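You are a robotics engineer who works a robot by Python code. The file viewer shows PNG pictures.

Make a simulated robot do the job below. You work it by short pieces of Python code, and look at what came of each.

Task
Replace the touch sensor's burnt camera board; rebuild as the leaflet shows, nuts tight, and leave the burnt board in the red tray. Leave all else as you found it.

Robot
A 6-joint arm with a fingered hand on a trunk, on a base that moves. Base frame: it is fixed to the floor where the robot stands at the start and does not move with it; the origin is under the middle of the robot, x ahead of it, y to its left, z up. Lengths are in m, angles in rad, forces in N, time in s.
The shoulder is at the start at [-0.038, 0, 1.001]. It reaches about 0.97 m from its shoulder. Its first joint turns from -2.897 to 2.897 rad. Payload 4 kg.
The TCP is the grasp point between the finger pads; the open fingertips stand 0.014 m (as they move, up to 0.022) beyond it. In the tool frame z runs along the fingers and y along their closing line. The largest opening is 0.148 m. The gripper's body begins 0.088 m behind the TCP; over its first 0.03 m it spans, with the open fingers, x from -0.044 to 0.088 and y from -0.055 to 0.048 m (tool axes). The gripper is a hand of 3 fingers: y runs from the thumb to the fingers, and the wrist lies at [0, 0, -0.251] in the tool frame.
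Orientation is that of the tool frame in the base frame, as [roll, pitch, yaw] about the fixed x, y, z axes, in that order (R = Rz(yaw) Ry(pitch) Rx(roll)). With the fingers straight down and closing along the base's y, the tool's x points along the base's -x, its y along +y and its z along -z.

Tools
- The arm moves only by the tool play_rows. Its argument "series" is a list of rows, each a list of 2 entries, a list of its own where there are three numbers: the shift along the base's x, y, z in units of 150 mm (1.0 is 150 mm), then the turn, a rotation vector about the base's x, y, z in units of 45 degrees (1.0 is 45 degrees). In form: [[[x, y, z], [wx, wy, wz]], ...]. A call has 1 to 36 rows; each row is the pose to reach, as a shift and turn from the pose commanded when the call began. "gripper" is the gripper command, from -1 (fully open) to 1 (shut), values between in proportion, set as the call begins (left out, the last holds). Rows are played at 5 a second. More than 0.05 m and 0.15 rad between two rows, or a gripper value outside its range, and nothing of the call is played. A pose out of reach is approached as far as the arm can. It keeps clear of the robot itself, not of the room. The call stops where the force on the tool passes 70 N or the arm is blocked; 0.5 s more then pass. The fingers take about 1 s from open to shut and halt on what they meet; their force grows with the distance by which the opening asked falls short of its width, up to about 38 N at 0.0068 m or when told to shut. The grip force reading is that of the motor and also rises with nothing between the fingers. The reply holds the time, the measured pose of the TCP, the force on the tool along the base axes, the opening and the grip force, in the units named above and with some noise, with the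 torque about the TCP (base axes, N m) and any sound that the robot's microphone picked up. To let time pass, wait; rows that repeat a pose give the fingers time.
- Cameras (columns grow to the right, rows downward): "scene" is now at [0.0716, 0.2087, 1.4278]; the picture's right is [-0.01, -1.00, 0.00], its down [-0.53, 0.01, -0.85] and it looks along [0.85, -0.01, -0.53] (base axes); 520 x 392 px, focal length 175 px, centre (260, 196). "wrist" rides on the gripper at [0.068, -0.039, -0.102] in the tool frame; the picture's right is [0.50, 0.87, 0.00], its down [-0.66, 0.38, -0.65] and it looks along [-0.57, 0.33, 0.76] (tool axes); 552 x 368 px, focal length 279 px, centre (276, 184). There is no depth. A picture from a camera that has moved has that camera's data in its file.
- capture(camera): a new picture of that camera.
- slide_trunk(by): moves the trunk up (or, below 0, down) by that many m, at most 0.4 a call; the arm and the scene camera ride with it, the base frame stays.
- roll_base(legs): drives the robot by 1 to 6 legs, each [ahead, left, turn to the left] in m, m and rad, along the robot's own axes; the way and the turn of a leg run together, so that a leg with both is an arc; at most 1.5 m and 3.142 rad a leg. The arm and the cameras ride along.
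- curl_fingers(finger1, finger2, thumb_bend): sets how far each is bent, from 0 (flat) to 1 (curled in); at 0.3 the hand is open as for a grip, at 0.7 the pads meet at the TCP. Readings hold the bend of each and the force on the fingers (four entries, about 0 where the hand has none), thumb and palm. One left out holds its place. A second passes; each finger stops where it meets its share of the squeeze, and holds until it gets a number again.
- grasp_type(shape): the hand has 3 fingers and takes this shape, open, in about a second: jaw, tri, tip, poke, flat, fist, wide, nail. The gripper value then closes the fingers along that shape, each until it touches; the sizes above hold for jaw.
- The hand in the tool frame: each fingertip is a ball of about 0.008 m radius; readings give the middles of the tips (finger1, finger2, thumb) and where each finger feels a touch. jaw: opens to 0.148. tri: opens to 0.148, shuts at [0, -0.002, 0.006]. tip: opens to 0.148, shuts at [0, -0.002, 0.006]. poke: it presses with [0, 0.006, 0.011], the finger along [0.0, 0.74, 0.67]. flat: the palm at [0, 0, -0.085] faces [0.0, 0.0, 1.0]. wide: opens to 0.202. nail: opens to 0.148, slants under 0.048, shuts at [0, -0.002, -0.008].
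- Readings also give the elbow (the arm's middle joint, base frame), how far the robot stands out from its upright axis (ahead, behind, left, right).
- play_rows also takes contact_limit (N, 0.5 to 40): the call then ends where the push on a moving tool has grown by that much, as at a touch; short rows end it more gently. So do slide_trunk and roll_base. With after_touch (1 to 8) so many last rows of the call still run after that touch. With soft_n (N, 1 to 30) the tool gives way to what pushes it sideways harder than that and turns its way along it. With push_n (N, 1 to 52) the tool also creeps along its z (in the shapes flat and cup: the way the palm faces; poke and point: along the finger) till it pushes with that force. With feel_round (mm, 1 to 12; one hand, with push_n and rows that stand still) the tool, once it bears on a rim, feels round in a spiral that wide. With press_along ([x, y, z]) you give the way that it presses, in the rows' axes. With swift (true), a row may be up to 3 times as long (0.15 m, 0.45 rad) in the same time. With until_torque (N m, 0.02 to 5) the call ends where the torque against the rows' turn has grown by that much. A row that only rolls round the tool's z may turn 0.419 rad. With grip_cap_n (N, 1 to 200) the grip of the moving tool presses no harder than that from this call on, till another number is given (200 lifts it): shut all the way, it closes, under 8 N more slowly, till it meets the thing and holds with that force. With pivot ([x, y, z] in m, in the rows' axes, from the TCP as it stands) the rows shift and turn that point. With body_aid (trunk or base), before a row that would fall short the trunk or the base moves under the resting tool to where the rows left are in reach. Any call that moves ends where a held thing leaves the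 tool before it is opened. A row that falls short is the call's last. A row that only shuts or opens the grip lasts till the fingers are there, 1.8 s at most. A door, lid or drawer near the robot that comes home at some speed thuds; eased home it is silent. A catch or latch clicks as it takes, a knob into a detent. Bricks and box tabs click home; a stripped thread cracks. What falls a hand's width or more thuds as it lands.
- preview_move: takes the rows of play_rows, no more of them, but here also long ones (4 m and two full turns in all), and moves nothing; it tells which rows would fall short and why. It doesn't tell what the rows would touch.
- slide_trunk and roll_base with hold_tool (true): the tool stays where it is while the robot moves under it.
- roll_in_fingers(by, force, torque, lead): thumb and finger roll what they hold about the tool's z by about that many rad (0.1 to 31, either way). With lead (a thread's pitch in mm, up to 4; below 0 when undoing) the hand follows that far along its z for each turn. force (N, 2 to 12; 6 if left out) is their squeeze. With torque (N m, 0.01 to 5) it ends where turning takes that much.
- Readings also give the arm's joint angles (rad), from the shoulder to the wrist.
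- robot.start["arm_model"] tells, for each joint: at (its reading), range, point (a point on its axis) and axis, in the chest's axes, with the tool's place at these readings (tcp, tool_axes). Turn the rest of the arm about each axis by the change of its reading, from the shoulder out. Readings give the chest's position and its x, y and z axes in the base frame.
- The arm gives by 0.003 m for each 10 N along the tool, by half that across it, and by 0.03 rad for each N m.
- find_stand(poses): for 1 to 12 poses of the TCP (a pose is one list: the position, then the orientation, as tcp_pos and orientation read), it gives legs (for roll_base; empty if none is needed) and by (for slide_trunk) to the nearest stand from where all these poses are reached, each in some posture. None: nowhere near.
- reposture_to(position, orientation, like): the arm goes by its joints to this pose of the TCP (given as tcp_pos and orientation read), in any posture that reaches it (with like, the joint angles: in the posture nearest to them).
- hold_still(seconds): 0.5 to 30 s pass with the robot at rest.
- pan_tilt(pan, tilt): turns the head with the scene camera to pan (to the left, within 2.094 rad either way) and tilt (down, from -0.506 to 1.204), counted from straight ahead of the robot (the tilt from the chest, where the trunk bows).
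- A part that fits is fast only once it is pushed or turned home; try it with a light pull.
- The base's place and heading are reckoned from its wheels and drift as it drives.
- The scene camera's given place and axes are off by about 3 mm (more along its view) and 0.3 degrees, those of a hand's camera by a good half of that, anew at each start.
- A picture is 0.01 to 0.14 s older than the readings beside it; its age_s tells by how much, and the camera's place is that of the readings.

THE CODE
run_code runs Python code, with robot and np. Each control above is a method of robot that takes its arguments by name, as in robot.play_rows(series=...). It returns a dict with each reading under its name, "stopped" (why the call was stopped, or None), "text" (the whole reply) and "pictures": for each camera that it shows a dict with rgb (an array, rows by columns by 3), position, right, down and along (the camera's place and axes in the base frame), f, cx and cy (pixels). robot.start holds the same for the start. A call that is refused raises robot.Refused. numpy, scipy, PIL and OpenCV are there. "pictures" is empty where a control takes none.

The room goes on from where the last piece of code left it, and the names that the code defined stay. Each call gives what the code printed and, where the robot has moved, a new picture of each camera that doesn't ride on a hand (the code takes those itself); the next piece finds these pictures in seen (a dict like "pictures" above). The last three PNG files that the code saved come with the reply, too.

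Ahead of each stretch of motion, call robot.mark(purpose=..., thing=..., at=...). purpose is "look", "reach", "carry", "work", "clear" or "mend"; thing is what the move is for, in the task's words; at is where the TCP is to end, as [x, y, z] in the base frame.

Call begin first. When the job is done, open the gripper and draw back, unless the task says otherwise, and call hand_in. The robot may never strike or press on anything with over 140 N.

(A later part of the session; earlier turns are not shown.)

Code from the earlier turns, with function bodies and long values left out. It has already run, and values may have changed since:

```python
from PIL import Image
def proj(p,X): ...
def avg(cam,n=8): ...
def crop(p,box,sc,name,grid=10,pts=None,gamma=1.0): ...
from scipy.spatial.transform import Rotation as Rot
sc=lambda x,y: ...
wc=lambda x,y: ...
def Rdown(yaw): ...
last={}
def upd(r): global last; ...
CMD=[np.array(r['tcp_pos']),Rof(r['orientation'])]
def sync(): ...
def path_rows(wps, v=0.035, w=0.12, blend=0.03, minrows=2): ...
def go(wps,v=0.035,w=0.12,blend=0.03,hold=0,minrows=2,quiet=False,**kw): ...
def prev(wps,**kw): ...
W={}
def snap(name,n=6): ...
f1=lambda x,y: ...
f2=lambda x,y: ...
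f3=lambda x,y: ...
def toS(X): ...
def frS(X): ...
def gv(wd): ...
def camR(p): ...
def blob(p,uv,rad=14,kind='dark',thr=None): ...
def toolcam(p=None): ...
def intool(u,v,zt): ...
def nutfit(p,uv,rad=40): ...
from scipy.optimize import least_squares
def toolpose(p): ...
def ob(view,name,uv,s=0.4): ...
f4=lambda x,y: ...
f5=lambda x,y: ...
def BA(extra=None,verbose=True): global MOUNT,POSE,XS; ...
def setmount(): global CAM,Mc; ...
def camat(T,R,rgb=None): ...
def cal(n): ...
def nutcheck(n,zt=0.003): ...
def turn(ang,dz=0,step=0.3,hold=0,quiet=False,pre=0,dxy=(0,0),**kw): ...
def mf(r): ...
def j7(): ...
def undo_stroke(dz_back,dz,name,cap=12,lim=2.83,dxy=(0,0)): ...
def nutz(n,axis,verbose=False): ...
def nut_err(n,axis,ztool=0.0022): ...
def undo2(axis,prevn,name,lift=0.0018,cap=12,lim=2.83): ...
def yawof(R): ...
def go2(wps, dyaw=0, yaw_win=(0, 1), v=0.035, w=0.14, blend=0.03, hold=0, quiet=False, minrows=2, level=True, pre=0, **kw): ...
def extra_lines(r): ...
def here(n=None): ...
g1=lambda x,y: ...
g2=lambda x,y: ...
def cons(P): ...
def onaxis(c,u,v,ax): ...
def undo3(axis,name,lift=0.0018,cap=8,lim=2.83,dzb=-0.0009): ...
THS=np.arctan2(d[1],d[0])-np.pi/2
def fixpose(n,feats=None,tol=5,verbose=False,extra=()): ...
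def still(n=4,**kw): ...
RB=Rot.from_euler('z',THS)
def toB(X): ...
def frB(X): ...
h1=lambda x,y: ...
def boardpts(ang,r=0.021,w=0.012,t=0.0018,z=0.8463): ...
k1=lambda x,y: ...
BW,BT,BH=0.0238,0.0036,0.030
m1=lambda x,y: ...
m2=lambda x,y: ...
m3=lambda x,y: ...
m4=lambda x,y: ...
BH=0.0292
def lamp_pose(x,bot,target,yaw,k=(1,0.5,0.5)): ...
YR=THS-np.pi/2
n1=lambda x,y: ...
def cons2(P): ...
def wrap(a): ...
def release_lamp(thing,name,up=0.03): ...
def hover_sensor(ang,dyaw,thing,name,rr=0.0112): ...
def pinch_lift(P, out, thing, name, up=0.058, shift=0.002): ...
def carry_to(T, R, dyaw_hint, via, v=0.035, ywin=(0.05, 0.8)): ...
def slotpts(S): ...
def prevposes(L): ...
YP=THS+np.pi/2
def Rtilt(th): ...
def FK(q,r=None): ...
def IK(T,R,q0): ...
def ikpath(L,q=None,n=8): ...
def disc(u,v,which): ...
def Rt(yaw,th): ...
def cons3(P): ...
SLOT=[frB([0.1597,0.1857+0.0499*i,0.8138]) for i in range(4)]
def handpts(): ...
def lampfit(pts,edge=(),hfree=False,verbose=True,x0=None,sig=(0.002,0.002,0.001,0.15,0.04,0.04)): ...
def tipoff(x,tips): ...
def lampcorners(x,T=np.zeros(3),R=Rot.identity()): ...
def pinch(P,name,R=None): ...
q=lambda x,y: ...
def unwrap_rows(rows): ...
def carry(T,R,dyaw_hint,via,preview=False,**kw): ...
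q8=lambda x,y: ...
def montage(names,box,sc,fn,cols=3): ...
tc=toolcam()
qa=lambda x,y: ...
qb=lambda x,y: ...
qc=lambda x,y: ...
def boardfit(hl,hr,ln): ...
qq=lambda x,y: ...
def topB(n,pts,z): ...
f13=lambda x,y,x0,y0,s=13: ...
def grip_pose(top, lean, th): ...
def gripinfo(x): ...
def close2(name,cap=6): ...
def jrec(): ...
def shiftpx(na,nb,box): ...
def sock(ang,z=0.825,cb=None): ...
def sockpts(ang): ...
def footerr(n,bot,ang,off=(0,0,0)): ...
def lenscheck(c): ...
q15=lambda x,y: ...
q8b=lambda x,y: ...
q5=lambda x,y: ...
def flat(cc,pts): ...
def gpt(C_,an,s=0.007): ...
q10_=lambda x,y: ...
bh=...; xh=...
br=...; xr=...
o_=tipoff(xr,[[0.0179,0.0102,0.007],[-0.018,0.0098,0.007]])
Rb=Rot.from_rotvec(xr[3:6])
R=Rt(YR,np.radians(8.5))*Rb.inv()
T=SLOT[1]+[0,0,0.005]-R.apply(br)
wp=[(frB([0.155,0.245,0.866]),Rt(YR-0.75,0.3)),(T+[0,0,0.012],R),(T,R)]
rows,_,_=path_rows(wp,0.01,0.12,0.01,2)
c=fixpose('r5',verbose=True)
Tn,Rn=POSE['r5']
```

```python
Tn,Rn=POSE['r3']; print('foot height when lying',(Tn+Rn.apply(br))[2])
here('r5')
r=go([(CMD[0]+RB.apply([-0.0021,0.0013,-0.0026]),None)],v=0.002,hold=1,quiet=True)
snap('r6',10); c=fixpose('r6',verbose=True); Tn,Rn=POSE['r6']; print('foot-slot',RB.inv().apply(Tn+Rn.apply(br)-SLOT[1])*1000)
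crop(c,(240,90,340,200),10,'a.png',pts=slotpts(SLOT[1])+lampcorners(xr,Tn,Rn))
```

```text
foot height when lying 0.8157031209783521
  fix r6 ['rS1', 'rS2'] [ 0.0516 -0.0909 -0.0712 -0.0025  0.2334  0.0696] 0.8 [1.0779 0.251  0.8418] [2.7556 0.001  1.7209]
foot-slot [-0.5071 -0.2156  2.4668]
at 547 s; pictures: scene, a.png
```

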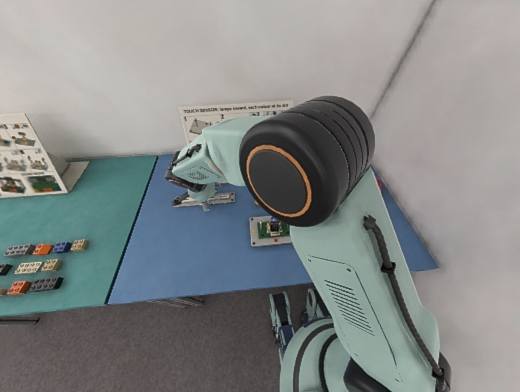

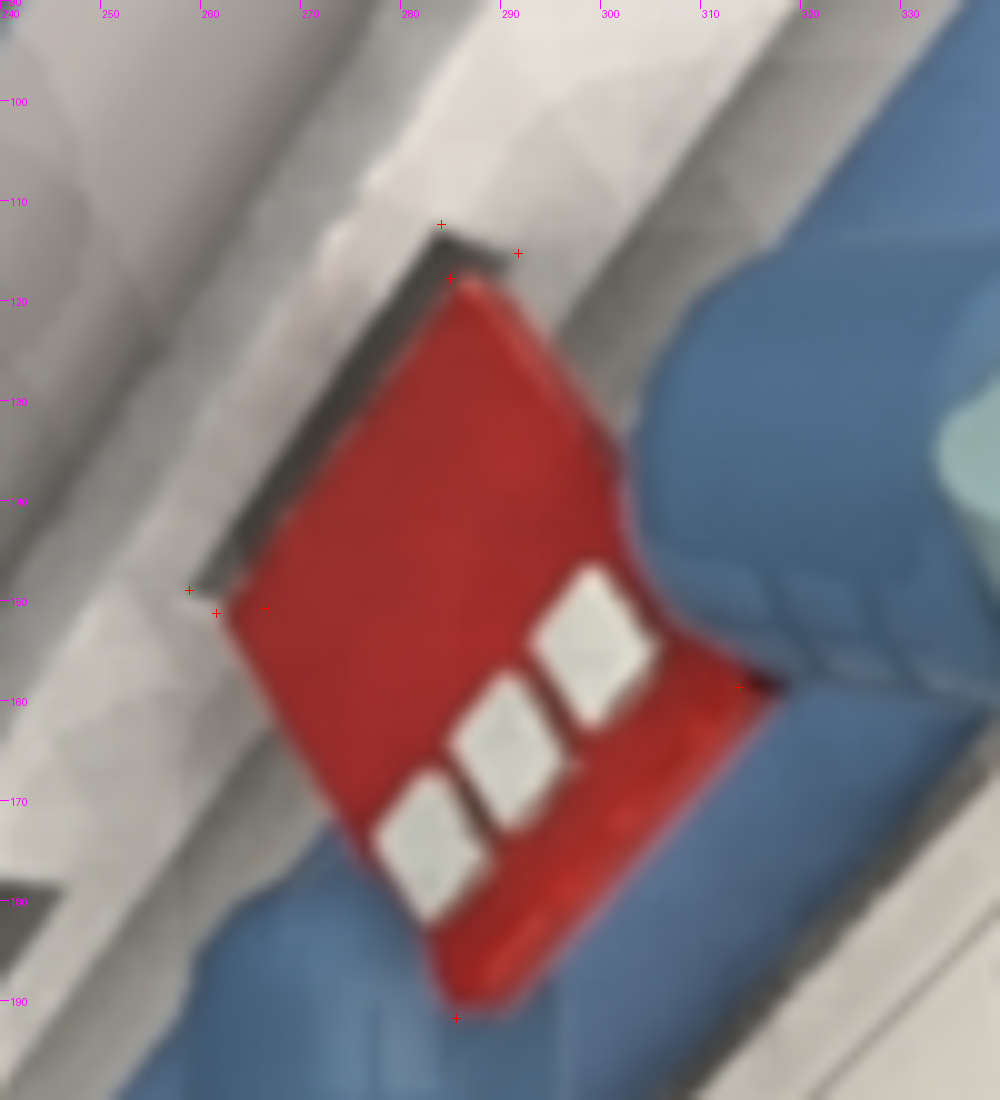

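```python
here('r6'); x=CMD[0].copy()
r=go([(x+RB.apply([-0.0001,0,-0.003]),None),(x+RB.apply([-0.0005,0,-0.0072]),None)],v=0.0016,blend=0.001,contact_limit=1.6)
snap('r7',10); c=fixpose('r7',verbose=True); Tn,Rn=POSE['r7']; print('foot-slot',RB.inv().apply(Tn+Rn.apply(br)-SLOT[1])*1000,shiftpx('r6','r7',(278,146,303,182)))
crop(c,(240,90,340,200),10,'a.png',pts=slotpts(SLOT[1])+lampcorners(xr,Tn,Rn))
```

```text
t: 548.2 | tcp_pos: [1.0766, 0.2509, 0.8345] | orientation: [2.755, 0.002, 1.722] | contact_force: [-0.5, 0.0, -0.3] | moment: [0.02, -0.04, 0.01] | gripper_width: 0.0332 | gripper_force: 2.9 | bend: [0.62, 0.63, 0.56] | finger forces: [2.6, 2.7, 0.0, 0.1, 0.0, 0.0] | fingertips: [[0.0177, 0.0107, 0.0074], [-0.0178, 0.0094, 0.0062], [-0.0012, -0.035, 0.0061]] | stopped: None
  fix r7 ['rS1'] [ 0.464   0.55   -0.2905  0.3368 -0.096   0.3414] 0.4 [1.0771 0.2503 0.8343] [2.7546 0.0018 1.7232]
foot-slot [-1.3525 -0.7838 -5.0846] (array([ 0.125, -0.25 ]), 0.9880691170692444)
at 548 s; pictures: scene, a.png
```

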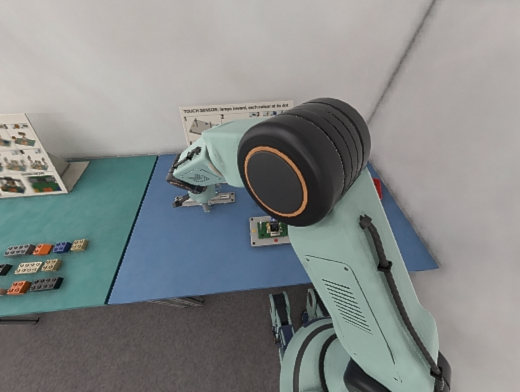

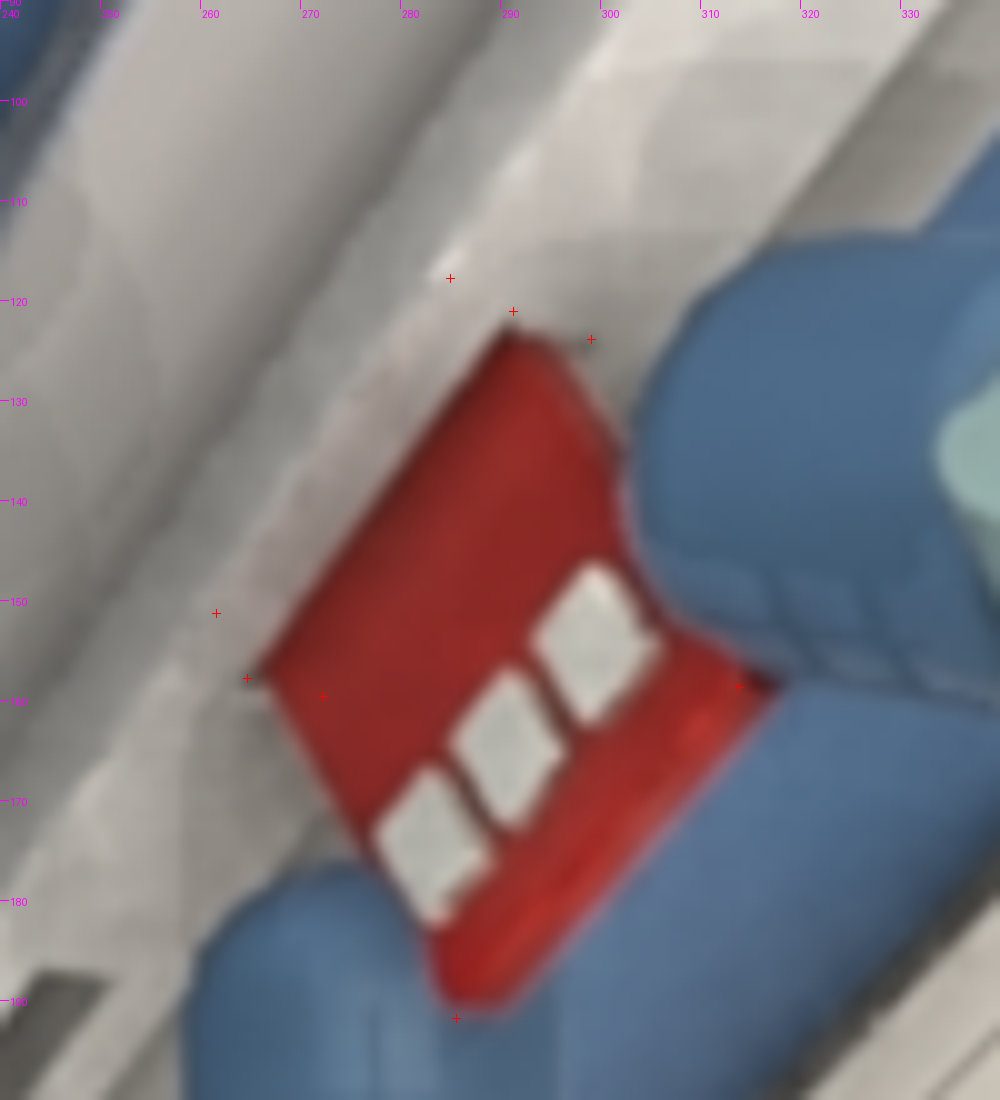

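```python
here('r7'); x=CMD[0].copy()
r=go([(x+RB.apply([-0.0015,0.0002,-0.0015]),None),(x+RB.apply([-0.0036,0.0003,-0.0022]),None)],v=0.0015,blend=0.001,contact_limit=2.5)
r=upd(robot.curl_fingers(finger1=0.595,finger2=0.595)); print(r['bend'],r['finger forces'])
snap('r8',10); c=fixpose('r8',verbose=True)
crop(c,(255,110,345,210),12,'a.png',pts=slotpts(SLOT[1]))
```

```text
t: 549.4 | tcp_pos: [1.0737, 0.2505, 0.8332] | orientation: [2.755, 0.0, 1.72] | contact_force: [-0.3, 0.4, 0.0] | moment: [-0.02, 0.01, 0.03] | gripper_width: 0.0333 | gripper_force: 3.0 | bend: [0.62, 0.63, 0.56] | finger forces: [2.8, 2.8, 0.1, 0.0, 0.1, 0.0] | fingertips: [[0.0177, 0.0107, 0.0074], [-0.0184, 0.0109, 0.0069], [-0.0012, -0.035, 0.0061]] | stopped: None
[0.59, 0.6, 0.56] [0.0, 0.0, 0.0, 0.0, 0.0, 0.1]
  fix r8 ['rS1'] [ 0.2602  0.4684 -0.3655  0.3663 -0.0367  0.2219] 0.4 [1.0737 0.2507 0.8324] [ 2.7553 -0.0001  1.7225]
at 551 s; pictures: scene, a.png
```

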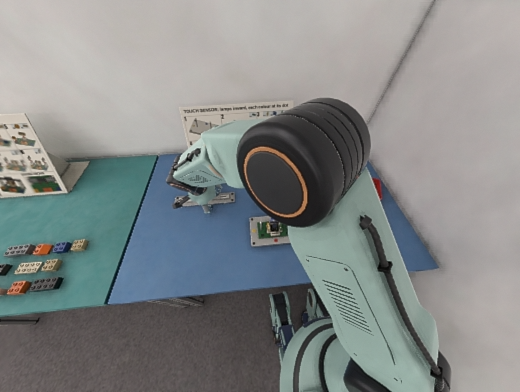

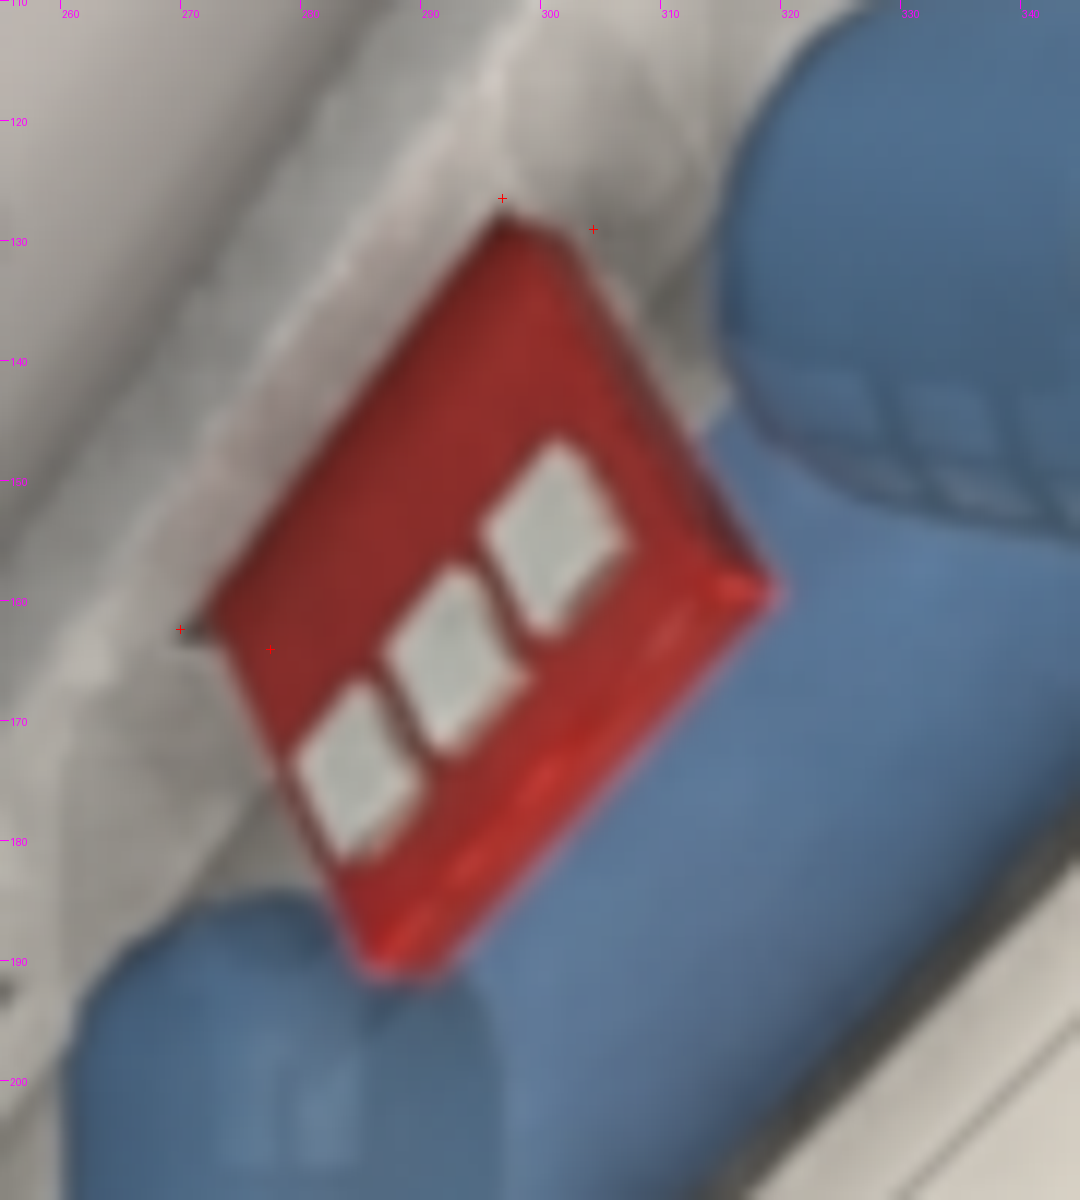

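```python
top=topB('r8',[q(*p) for p in[(712,578),(785,592),(365,980),(442,988)]],0.8352)
lean=np.arctan2(top[0]-0.159,0.0214); print(np.degrees(lean))
GP=np.array([0,0.0119,0.0064])
Pg,Rg=grip_pose(top,lean,np.radians(-4)); here('r8'); print(RB.inv().apply(Pg-CMD[0])*1000)
robot.mark(purpose='reach',thing='red lamp board',at=list(Pg))
go([(Pg,Rg)],v=0.004,w=0.07,quiet=True,hold=1)
r=upd(robot.curl_fingers(thumb_bend=0.36)); print(r['bend'],r['fingertips'])
r=upd(robot.hold_still(seconds=1.5)); print(r['bend'],r['fingertips'])
snap('r9',10); c=fixpose('r9',verbose=True); G=frB(np.array(top)-0.007*np.array([np.sin(lean),0,np.cos(lean)])); print('grip point in tool',POSE['r9'][1].inv().apply(G-POSE['r9'][0])*1000,last['finger forces'])
crop(c,(255,110,345,210),12,'a.png')
```

```text
r8 [[158.2, 247.4], [162.0, 247.7], [158.1, 223.1], [162.3, 223.3]] [160.14 235.39 835.2 ]
3.0596122707750744
[0.6709 0.0033 1.4012]
[0.59, 0.59, 0.48] [[0.0231, 0.0155, 0.0057], [-0.0237, 0.0145, 0.0072], [-0.0002, -0.0536, 0.007]]
[0.59, 0.59, 0.4] [[0.0231, 0.0155, 0.0057], [-0.0237, 0.0145, 0.0072], [0.0002, -0.0695, 0.0069]]
  fix r9 ['rS1', 'rS2'] [ 0.5917 -0.0143  0.3145 -0.2297 -0.1991  0.3673] 0.3 [1.0746 0.2509 0.8337] [ 3.0665 -0.0015  1.6896]
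grip point in tool [-0.1619 11.5491  6.3311] [0.0, 0.0, 0.1, 0.0, 0.0, 0.0]
at 555 s; pictures: scene, a.png
```

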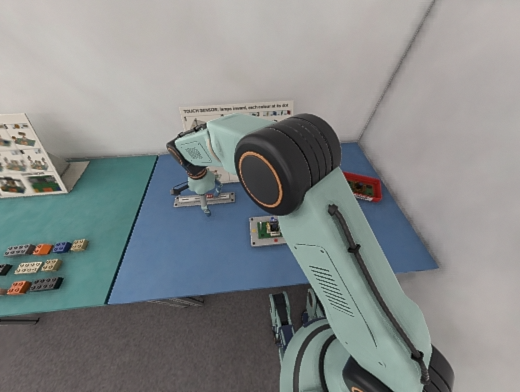

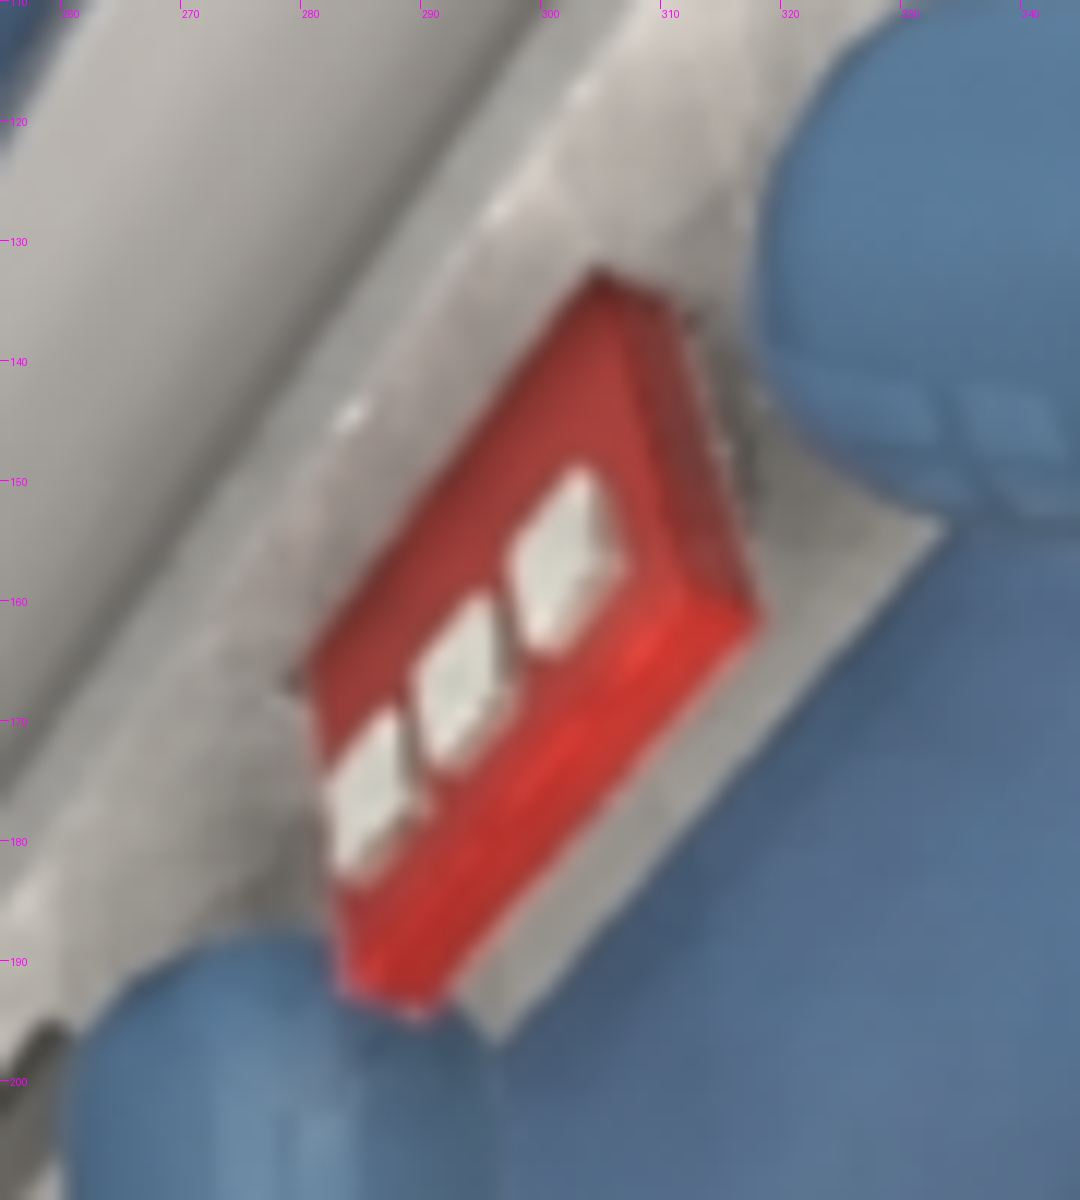

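```python
zt=POSE['r9'][1].inv().apply(frB(top)-POSE['r9'][0]); print(zt*1000)
xo,bo=lampfit({(1,-1,1):q(688,590),(1,1,1):q(765,625),(-1,-1,1):q(340,993),(-1,1,1):q(425,1022)},x0=[0,0.0122,zt[2],0.11,0,0,BH],sig=(0.002,0.002,0.0004,0.015,0.01,0.04))
g=gripinfo(xo); gg=g
if g[1]<0.0115:
    here('r9'); go([(CMD[0]+CMD[1].apply([0.0,0.0118-g[1],0.0])*-1,None)],v=0.002,quiet=True,hold=1)
    snap('r10o',10); fixpose('r10o',verbose=True)
    d,mx=shiftpx('r9','r10o',(286,150,314,184)); gg=intool(*(proj(tc,g)+d),0.007); print(d,mx,gg*1000)
if abs(gg[0])<0.001 and 0.0115<=gg[1]<0.0125:
    c=close2('r11'); crop(c,(255,110,345,210),12,'a.png'); print(last['bend'],last['fingertips'])
```

```text
[-0.1527 12.4462 -0.6111]
top [ 0.1272 11.7317 -0.735 ] rot deg [ 6.2332 -0.1984  1.3758] h 0.0292 bottom [ 0.0644  8.5604 28.2922] res 1.4
mid-plane at tip height [ 0.11 10.89  6.95] ends y [np.float64(11.18), np.float64(10.61)]
  fix r10o ['rS1', 'rS2'] [-0.3805 -0.1902 -0.0963  0.0238  0.1336 -0.3382] 0.5 [1.0734 0.2515 0.8342] [ 3.0661 -0.0013  1.6893]
[1.75  0.875] 0.9755961894989014 [ 0.0571 11.9695  7.    ]
touch [1.0, 1.2] held [2.8, 3.3, 0.0, 0.0, 0.0, 0.0] [[0.0183, 0.0094, 0.0066], [-0.0181, 0.0101, 0.0064]] [ 0.19 -0.16 -0.09] ['touch: [[0.0118, 0.0101, 0.0075], [-0.0125, 0.0094, 0.007], -]']
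  fix r11 ['rS1', 'rS2'] [-0.3759 -0.1541 -0.1364  0.0636  0.1295 -0.3378] 0.5 [1.0734 0.2514 0.8341] [ 3.0661 -0.0012  1.6892]
[0.63, 0.63, 0.36] [[0.0183, 0.0094, 0.0066], [-0.0181, 0.0101, 0.0064], [-0.0002, -0.0762, 0.0056]]
at 558 s; pictures: scene, a.png
```

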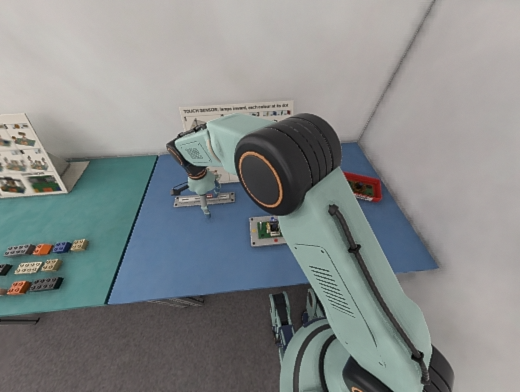

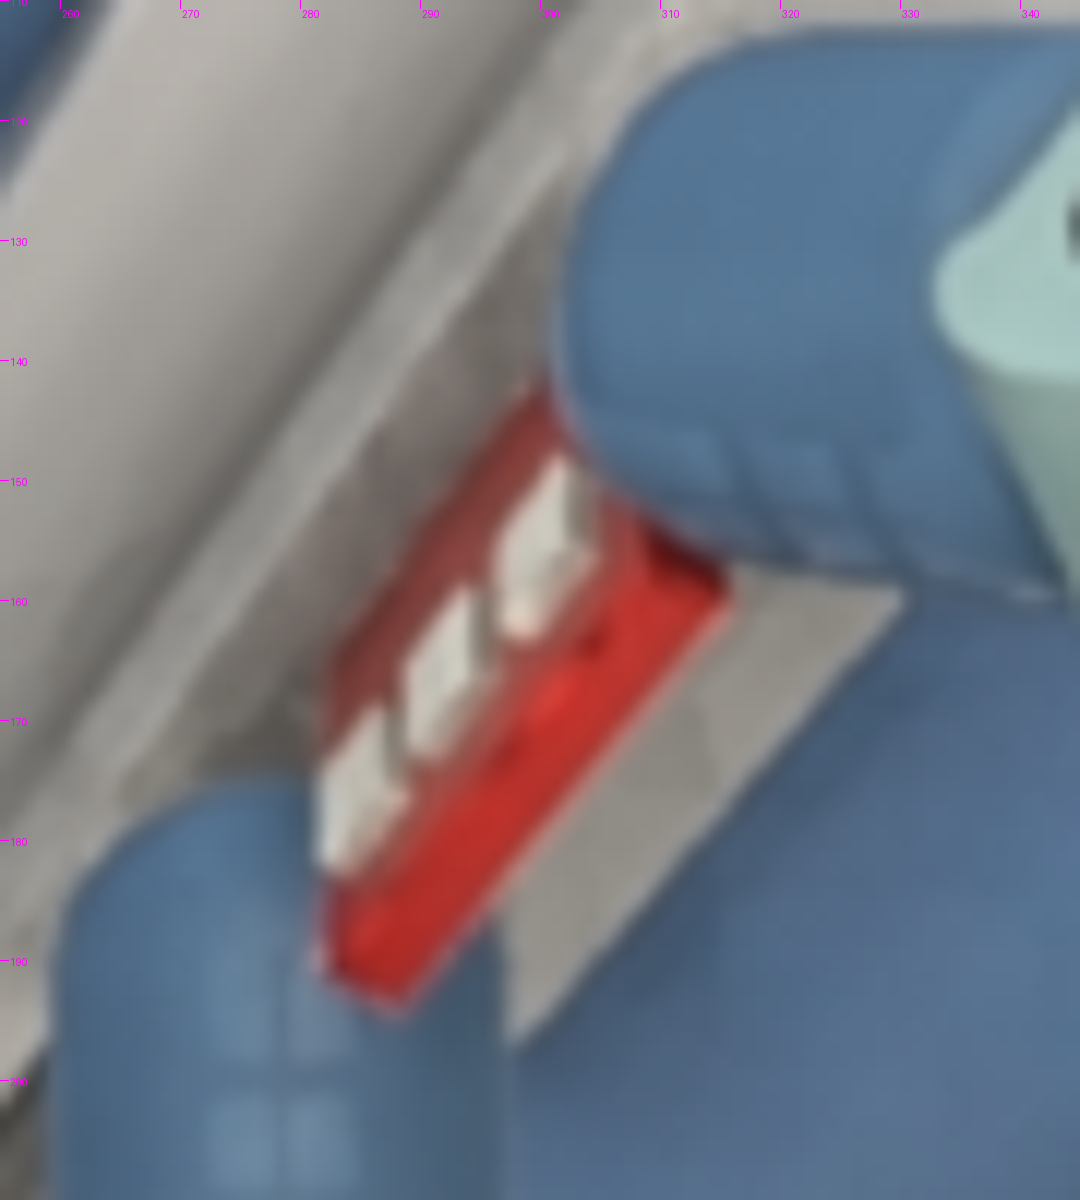

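```python
xr,br=lampfit({(1,-1,1):q(645,560),(1,1,1):q(735,605),(-1,-1,1):q(315,972),(-1,1,1):q(398,1018)},edge=[(((-1,-1,0),(-1,-1,1)),q(325,690))],x0=[0,0.0105,-0.0006,0.0,0,0,BH],sig=(0.002,0.002,0.0004,0.03,0.015,0.04))
g=gripinfo(xr); assert 0.0094<g[1]<0.0112
here('r11'); AR=np.pi
robot.mark(purpose='carry',thing='red lamp board',at=list(frB([-0.0112,0,0.846])))
up=-CMD[1].apply(Rot.from_rotvec(xr[3:6]).apply([0,0,1]))
r=go([(CMD[0]+up*0.014,None)],v=0.0015,contact_limit=2)
snap('r12',12); c=fixpose('r12',verbose=True); crop(c,(270,120,325,200),15,'a.png',grid=5)
print(shiftpx('r11','r12',(293,150,313,168)),shiftpx('r11','r12',(281,178,297,197)),extra_lines(r))
```

```text
top [ 0.3412 10.1357 -0.771 ] rot deg [-1.7254 -0.5833  0.2589] h 0.0292 bottom [ 0.042  11.0142 28.4143] res 1.6
mid-plane at tip height [ 0.26 10.37  7.  ] ends y [np.float64(10.43), np.float64(10.31)]
t: 560.4 | tcp_pos: [1.0732, 0.252, 0.8472] | orientation: [3.067, -0.002, 1.688] | contact_force: [-0.2, -1.0, -0.2] | moment: [-0.03, -0.02, -0.03] | gripper_width: 0.0726 | gripper_force: 3.6 | bend: [0.63, 0.63, 0.36] | finger forces: [3.1, 3.1, 0.0, 0.1, 0.1, 0.0] | fingertips: [[0.0183, 0.0094, 0.0066], [-0.0181, 0.0101, 0.0064], [-0.0002, -0.0762, 0.0056]] | stopped: None
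  fix r12 ['rS1', 'rS2'] [ 0.0041 -0.4342  0.42   -0.4461 -0.0905 -0.1023] 0.3 [1.0724 0.2512 0.8477] [ 3.0663 -0.0014  1.6896]
(array([0.25, 0.  ]), 0.9586275815963745) (array([0.5  , 0.125]), 0.9815095067024231) ['touch: [[0.0131, 0.0103, 0.0077], [-0.0113, 0.0102, 0.0063], -]']
at 560 s; pictures: scene, a.png
```

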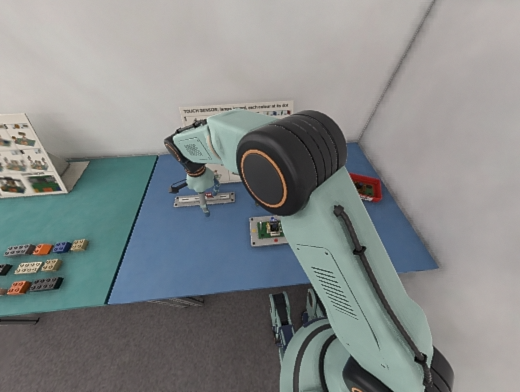

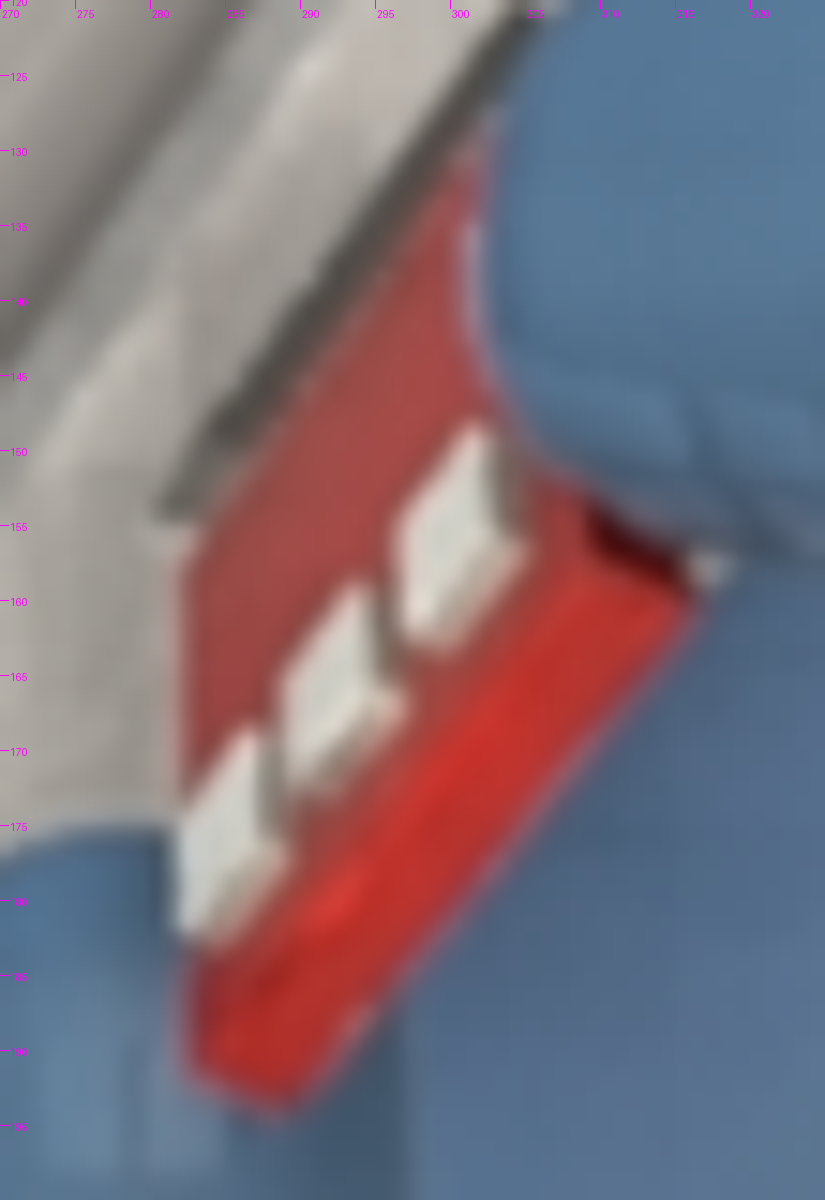

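```python
xr,br=lampfit({(1,-1,1):q15(590,552),(1,1,1):q15(705,605),(-1,-1,1):q15(182,1072),(-1,1,1):q15(287,1122),(-1,-1,0):q15(178,565)},edge=[(((-1,-1,0),(1,-1,0)),q15(440,200))],x0=[0.0003,0.0104,-0.0007,-0.02,0,0,BH],sig=(0.002,0.002,0.0004,0.1,0.03,0.04))
here('r12'); x=CMD[0].copy()
T,R=lamp_pose(xr,br,sock(AR,0.829),YP,k=(1,1,1)); print(T,R.as_euler('xyz'))
via=[[x[0]-0.003,x[1]-0.004,0.915],[T[0]+0.008,T[1]+0.016,0.926],[T[0],T[1],0.905]]
rows=carry(T,R,np.pi,via,v=0.028,ywin=(0.1,0.78),preview=True)
r=carry(T,R,np.pi,via,v=0.028,ywin=(0.1,0.78))
snap('r13',12); c=fixpose('r13',verbose=True); Tn,Rn=POSE['r13']; d=lenscheck(c); e=footerr('r13',br,AR,d)
crop(c,(265,120,325,200),15,'a.png',grid=5,gamma=0.7,pts=sockpts(AR)+lampcorners(xr,Tn,Rn))
Image.fromarray(W['r13']['rgb']).resize((1104,736),Image.BICUBIC).save('b.png')
```

```text
top [ 0.5667 10.4136 -0.8979] rot deg [-0.5341 -0.6375 -0.0873] h 0.0292 bottom [ 0.2419 10.6862 28.308 ] res 1.3
[ 0.9437 -0.001   0.8574] [-3.1323 -0.0111 -1.4575]
30 every row is in reach
fingertips at the last pose, as now bent (base frame): [[0.936, -0.021, 0.85], [0.932, 0.016, 0.85], [1.019, 0.007, 0.852]]
t: 561.7 | tcp_pos: [1.0705, 0.2478, 0.9006] | orientation: [3.071, 0.002, 1.84] | contact_force: [0.4, 0.1, -1.1] | moment: [0.02, -0.05, -0.01] | gripper_width: 0.0715 | gripper_force: 0.1 | bend: [0.65, 0.66, 0.36] | finger forces: [0.1, 0.1, 0.1, 0.0, 0.1, 0.0] | fingertips: [[0.0133, 0.0093, 0.0045], [-0.0118, 0.01, 0.0058], [-0.0002, -0.0762, 0.0056]] | stopped: stopped in row 5: the held thing left the tool; the commanded pose is now the measured one
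  j7 0.602 ['stopped in row 5: the held thing left the tool; the commanded pose is now the measured one']
  fix r13 ['rS1', 'rS2'] [-0.4747 -0.1486 -0.086  -0.0624  0.3903 -0.3347] 0.3 [1.0691 0.2472 0.9003] [3.0709 0.0023 1.8402]
lens check [147.21 102.34   0.  ]
r13 foot-slot [ 28.67 132.51  47.78]
at 562 s; pictures: scene, a.png, b.png
```

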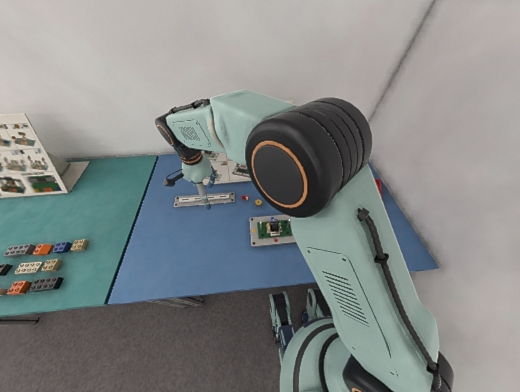

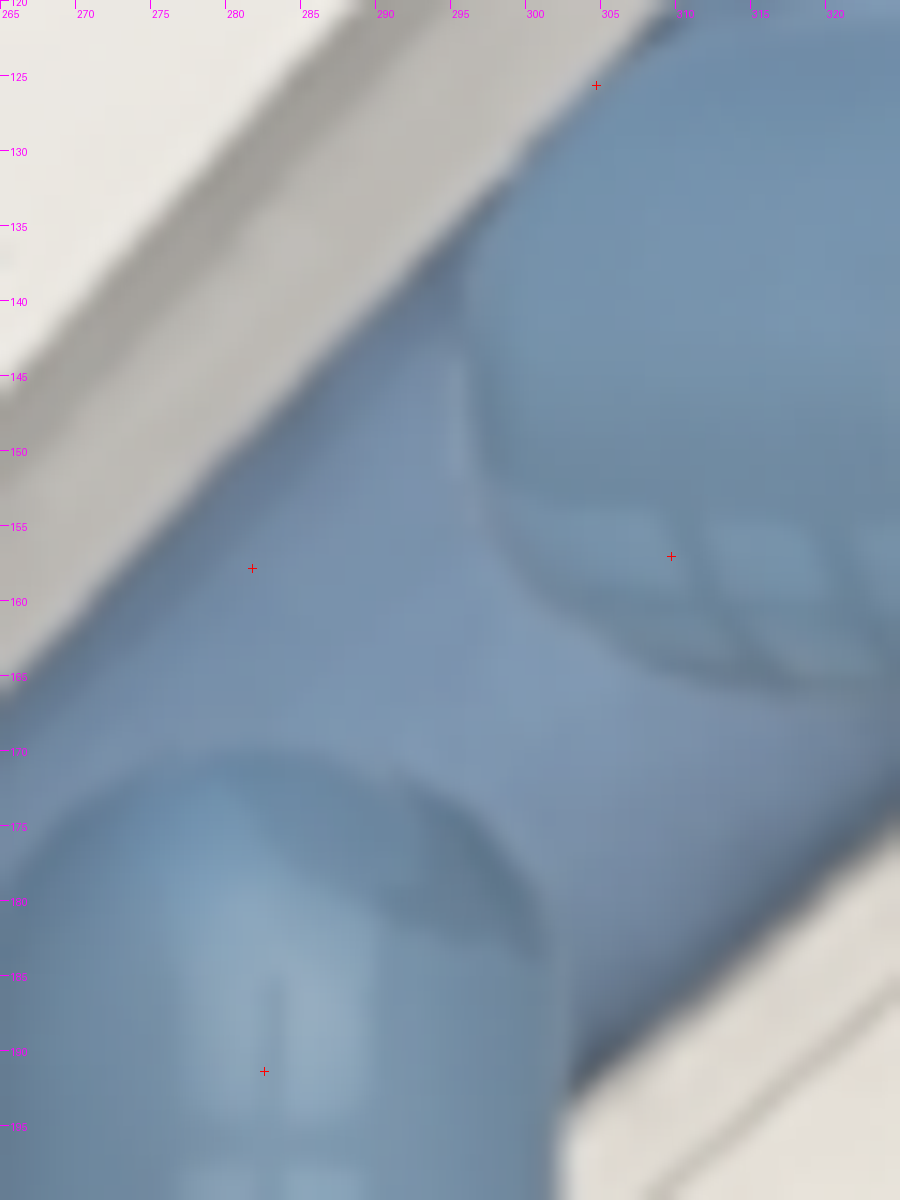

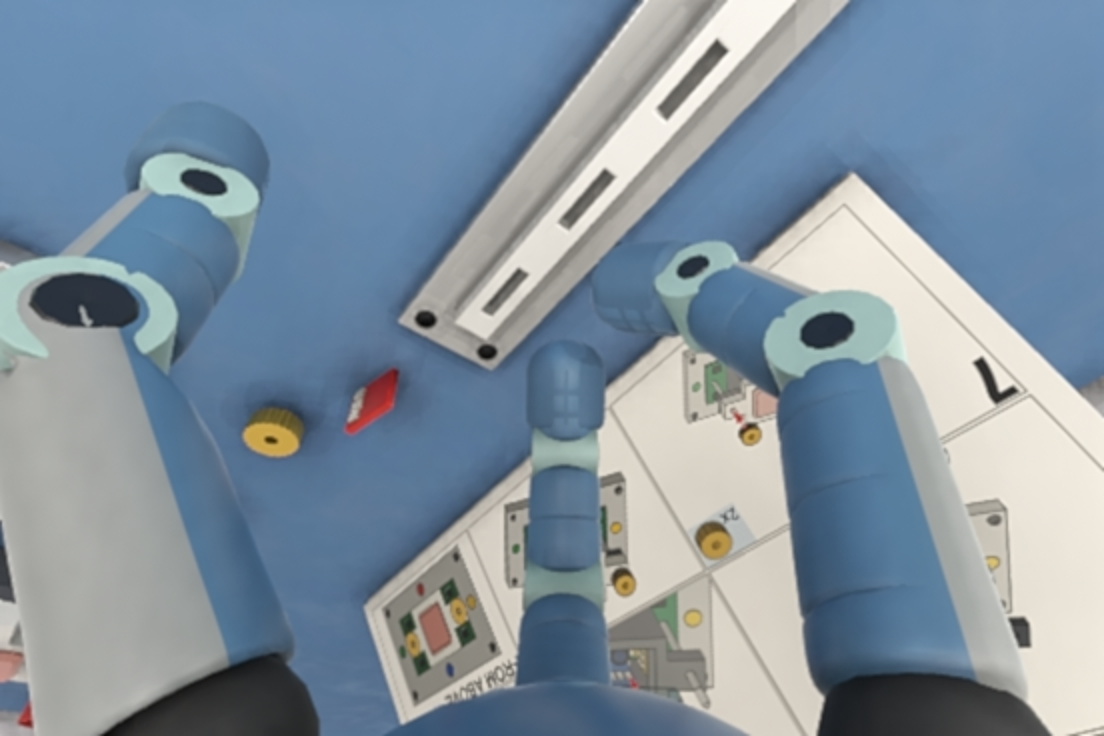

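```python
snap('s1',12); c=fixpose('s1',verbose=True)
crop(c,(160,170,215,230),16,'a.png',grid=5)
ps=avg('scene',8); crop(ps,(225,180,275,215),20,'b.png',grid=5)
crop(cal('r13'),(160,170,215,230),16,'c.png',grid=5)
```

```text
fix s1 ['rS1', 'rS2'] [-0.48   -0.1533 -0.0836 -0.0681  0.395  -0.3351] 0.3 [1.0691 0.2472 0.9003] [3.0709 0.0023 1.8402]
at 562 s; pictures: a.png, b.png, c.png
```

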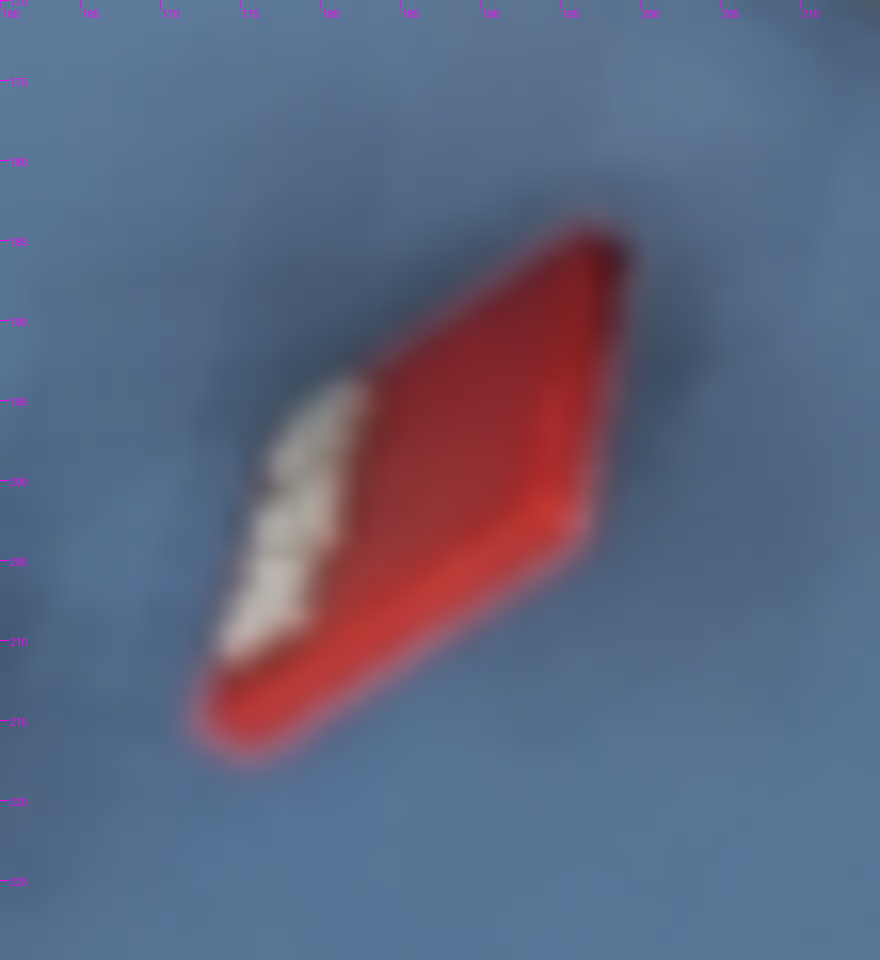

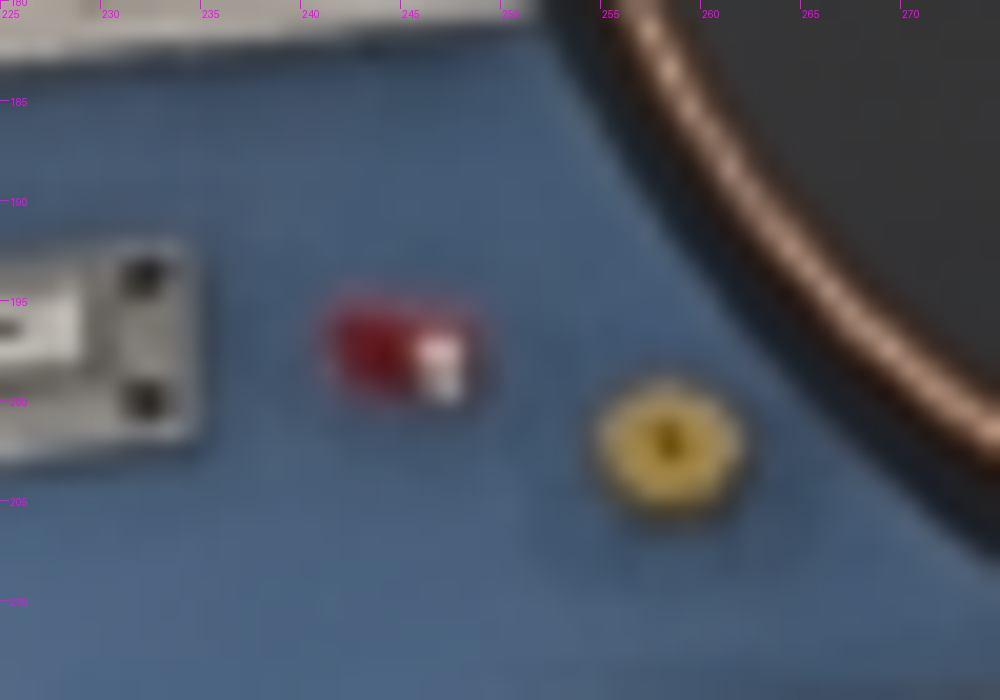

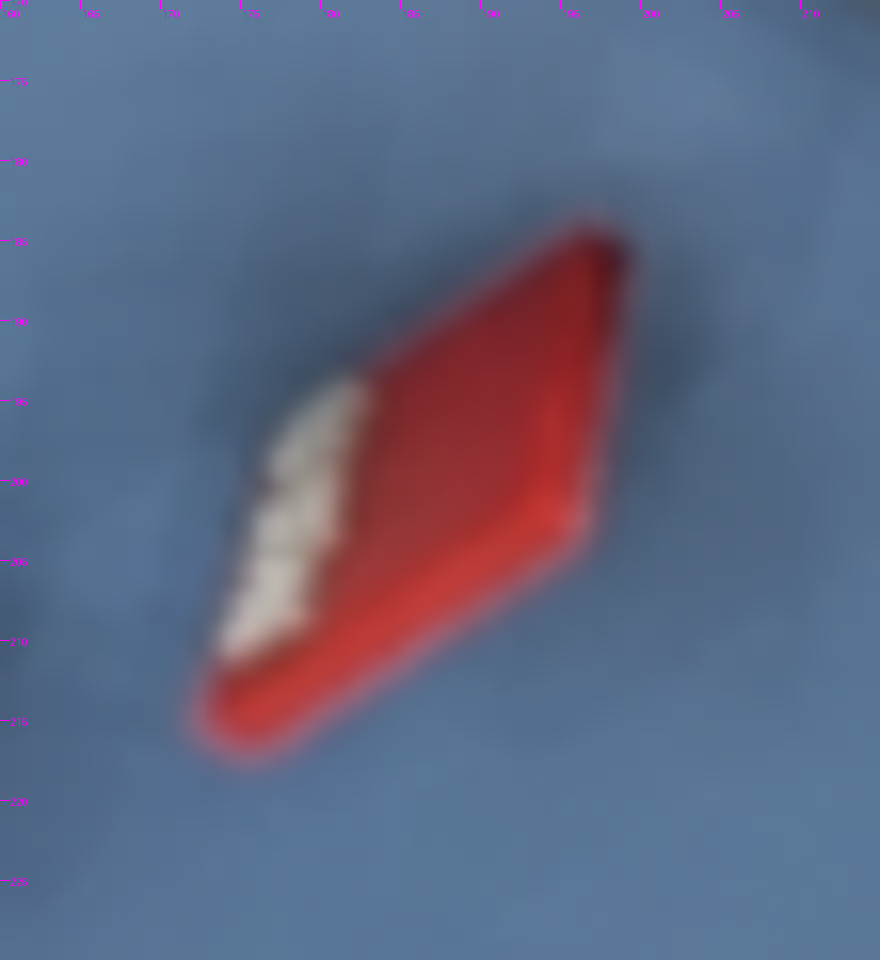

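```python
def sidept(p,u,v,w):  # u from lamp end, v up from table, w toward the back face
    f_=np.array([np.cos(p[2]),np.sin(p[2]),0]); b_=np.array([np.sin(p[2]),-np.cos(p[2]),0]); return np.array([p[0],p[1],0.8015])+f_*u+b_*w+[0,0,v]
def sidefit(obs,p0):
    s=least_squares(lambda p:np.concatenate([proj(cc,sidept(p,*k))-np.array(uv) for cc,k,uv in obs]),p0,x_scale=[.001,.001,.03]); print('side fit',toB(np.r_[s.x[:2],0])[:2]*1000,np.degrees(s.x[2]-THS),np.abs(s.fun).max().round(2)); return s.x
q16=lambda x,y:(160+x/16,170+y/16); h=BT/2
SD=sidefit([(c,(0,BW,-h),q16(192,718)),(c,(0,BW,h),q16(252,768)),(c,(BH,BW,h),q16(592,545)),(c,(BH,0,-h),q16(585,220)),(c,(BH,0,h),q16(632,252))],[1.08,0.1,1.7])
crop(c,(160,170,215,230),16,'a.png',grid=5,pts=[sidept(SD,u,v,w) for u in(0,BH) for v in(0,BW) for w in(-h,h)])
print('closed finger joints',disc(337.5,135,1),disc(403,166,1),'thumb',disc(229.5,146,0))
def Rface(al,fang):  # hand leaning by al toward the lamp end
    return Rdown(fang-np.pi)*Rot.from_euler('y',-al)
R1=Rface(np.radians(42),SD[2]); print(R1.as_matrix().round(2))
```

```text
side fit [143.0241  83.2627] 76.5727888563949 1.07
closed finger joints (np.float64(0.031), np.float64(-0.012)) (np.float64(0.0455), np.float64(-0.0409)) thumb (np.float64(0.0275), np.float64(-0.0168))
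[[ 0.09  0.99 -0.08]
 [ 0.74 -0.12 -0.66]
 [-0.67  0.   -0.74]]
at 562 s; pictures: a.png
```

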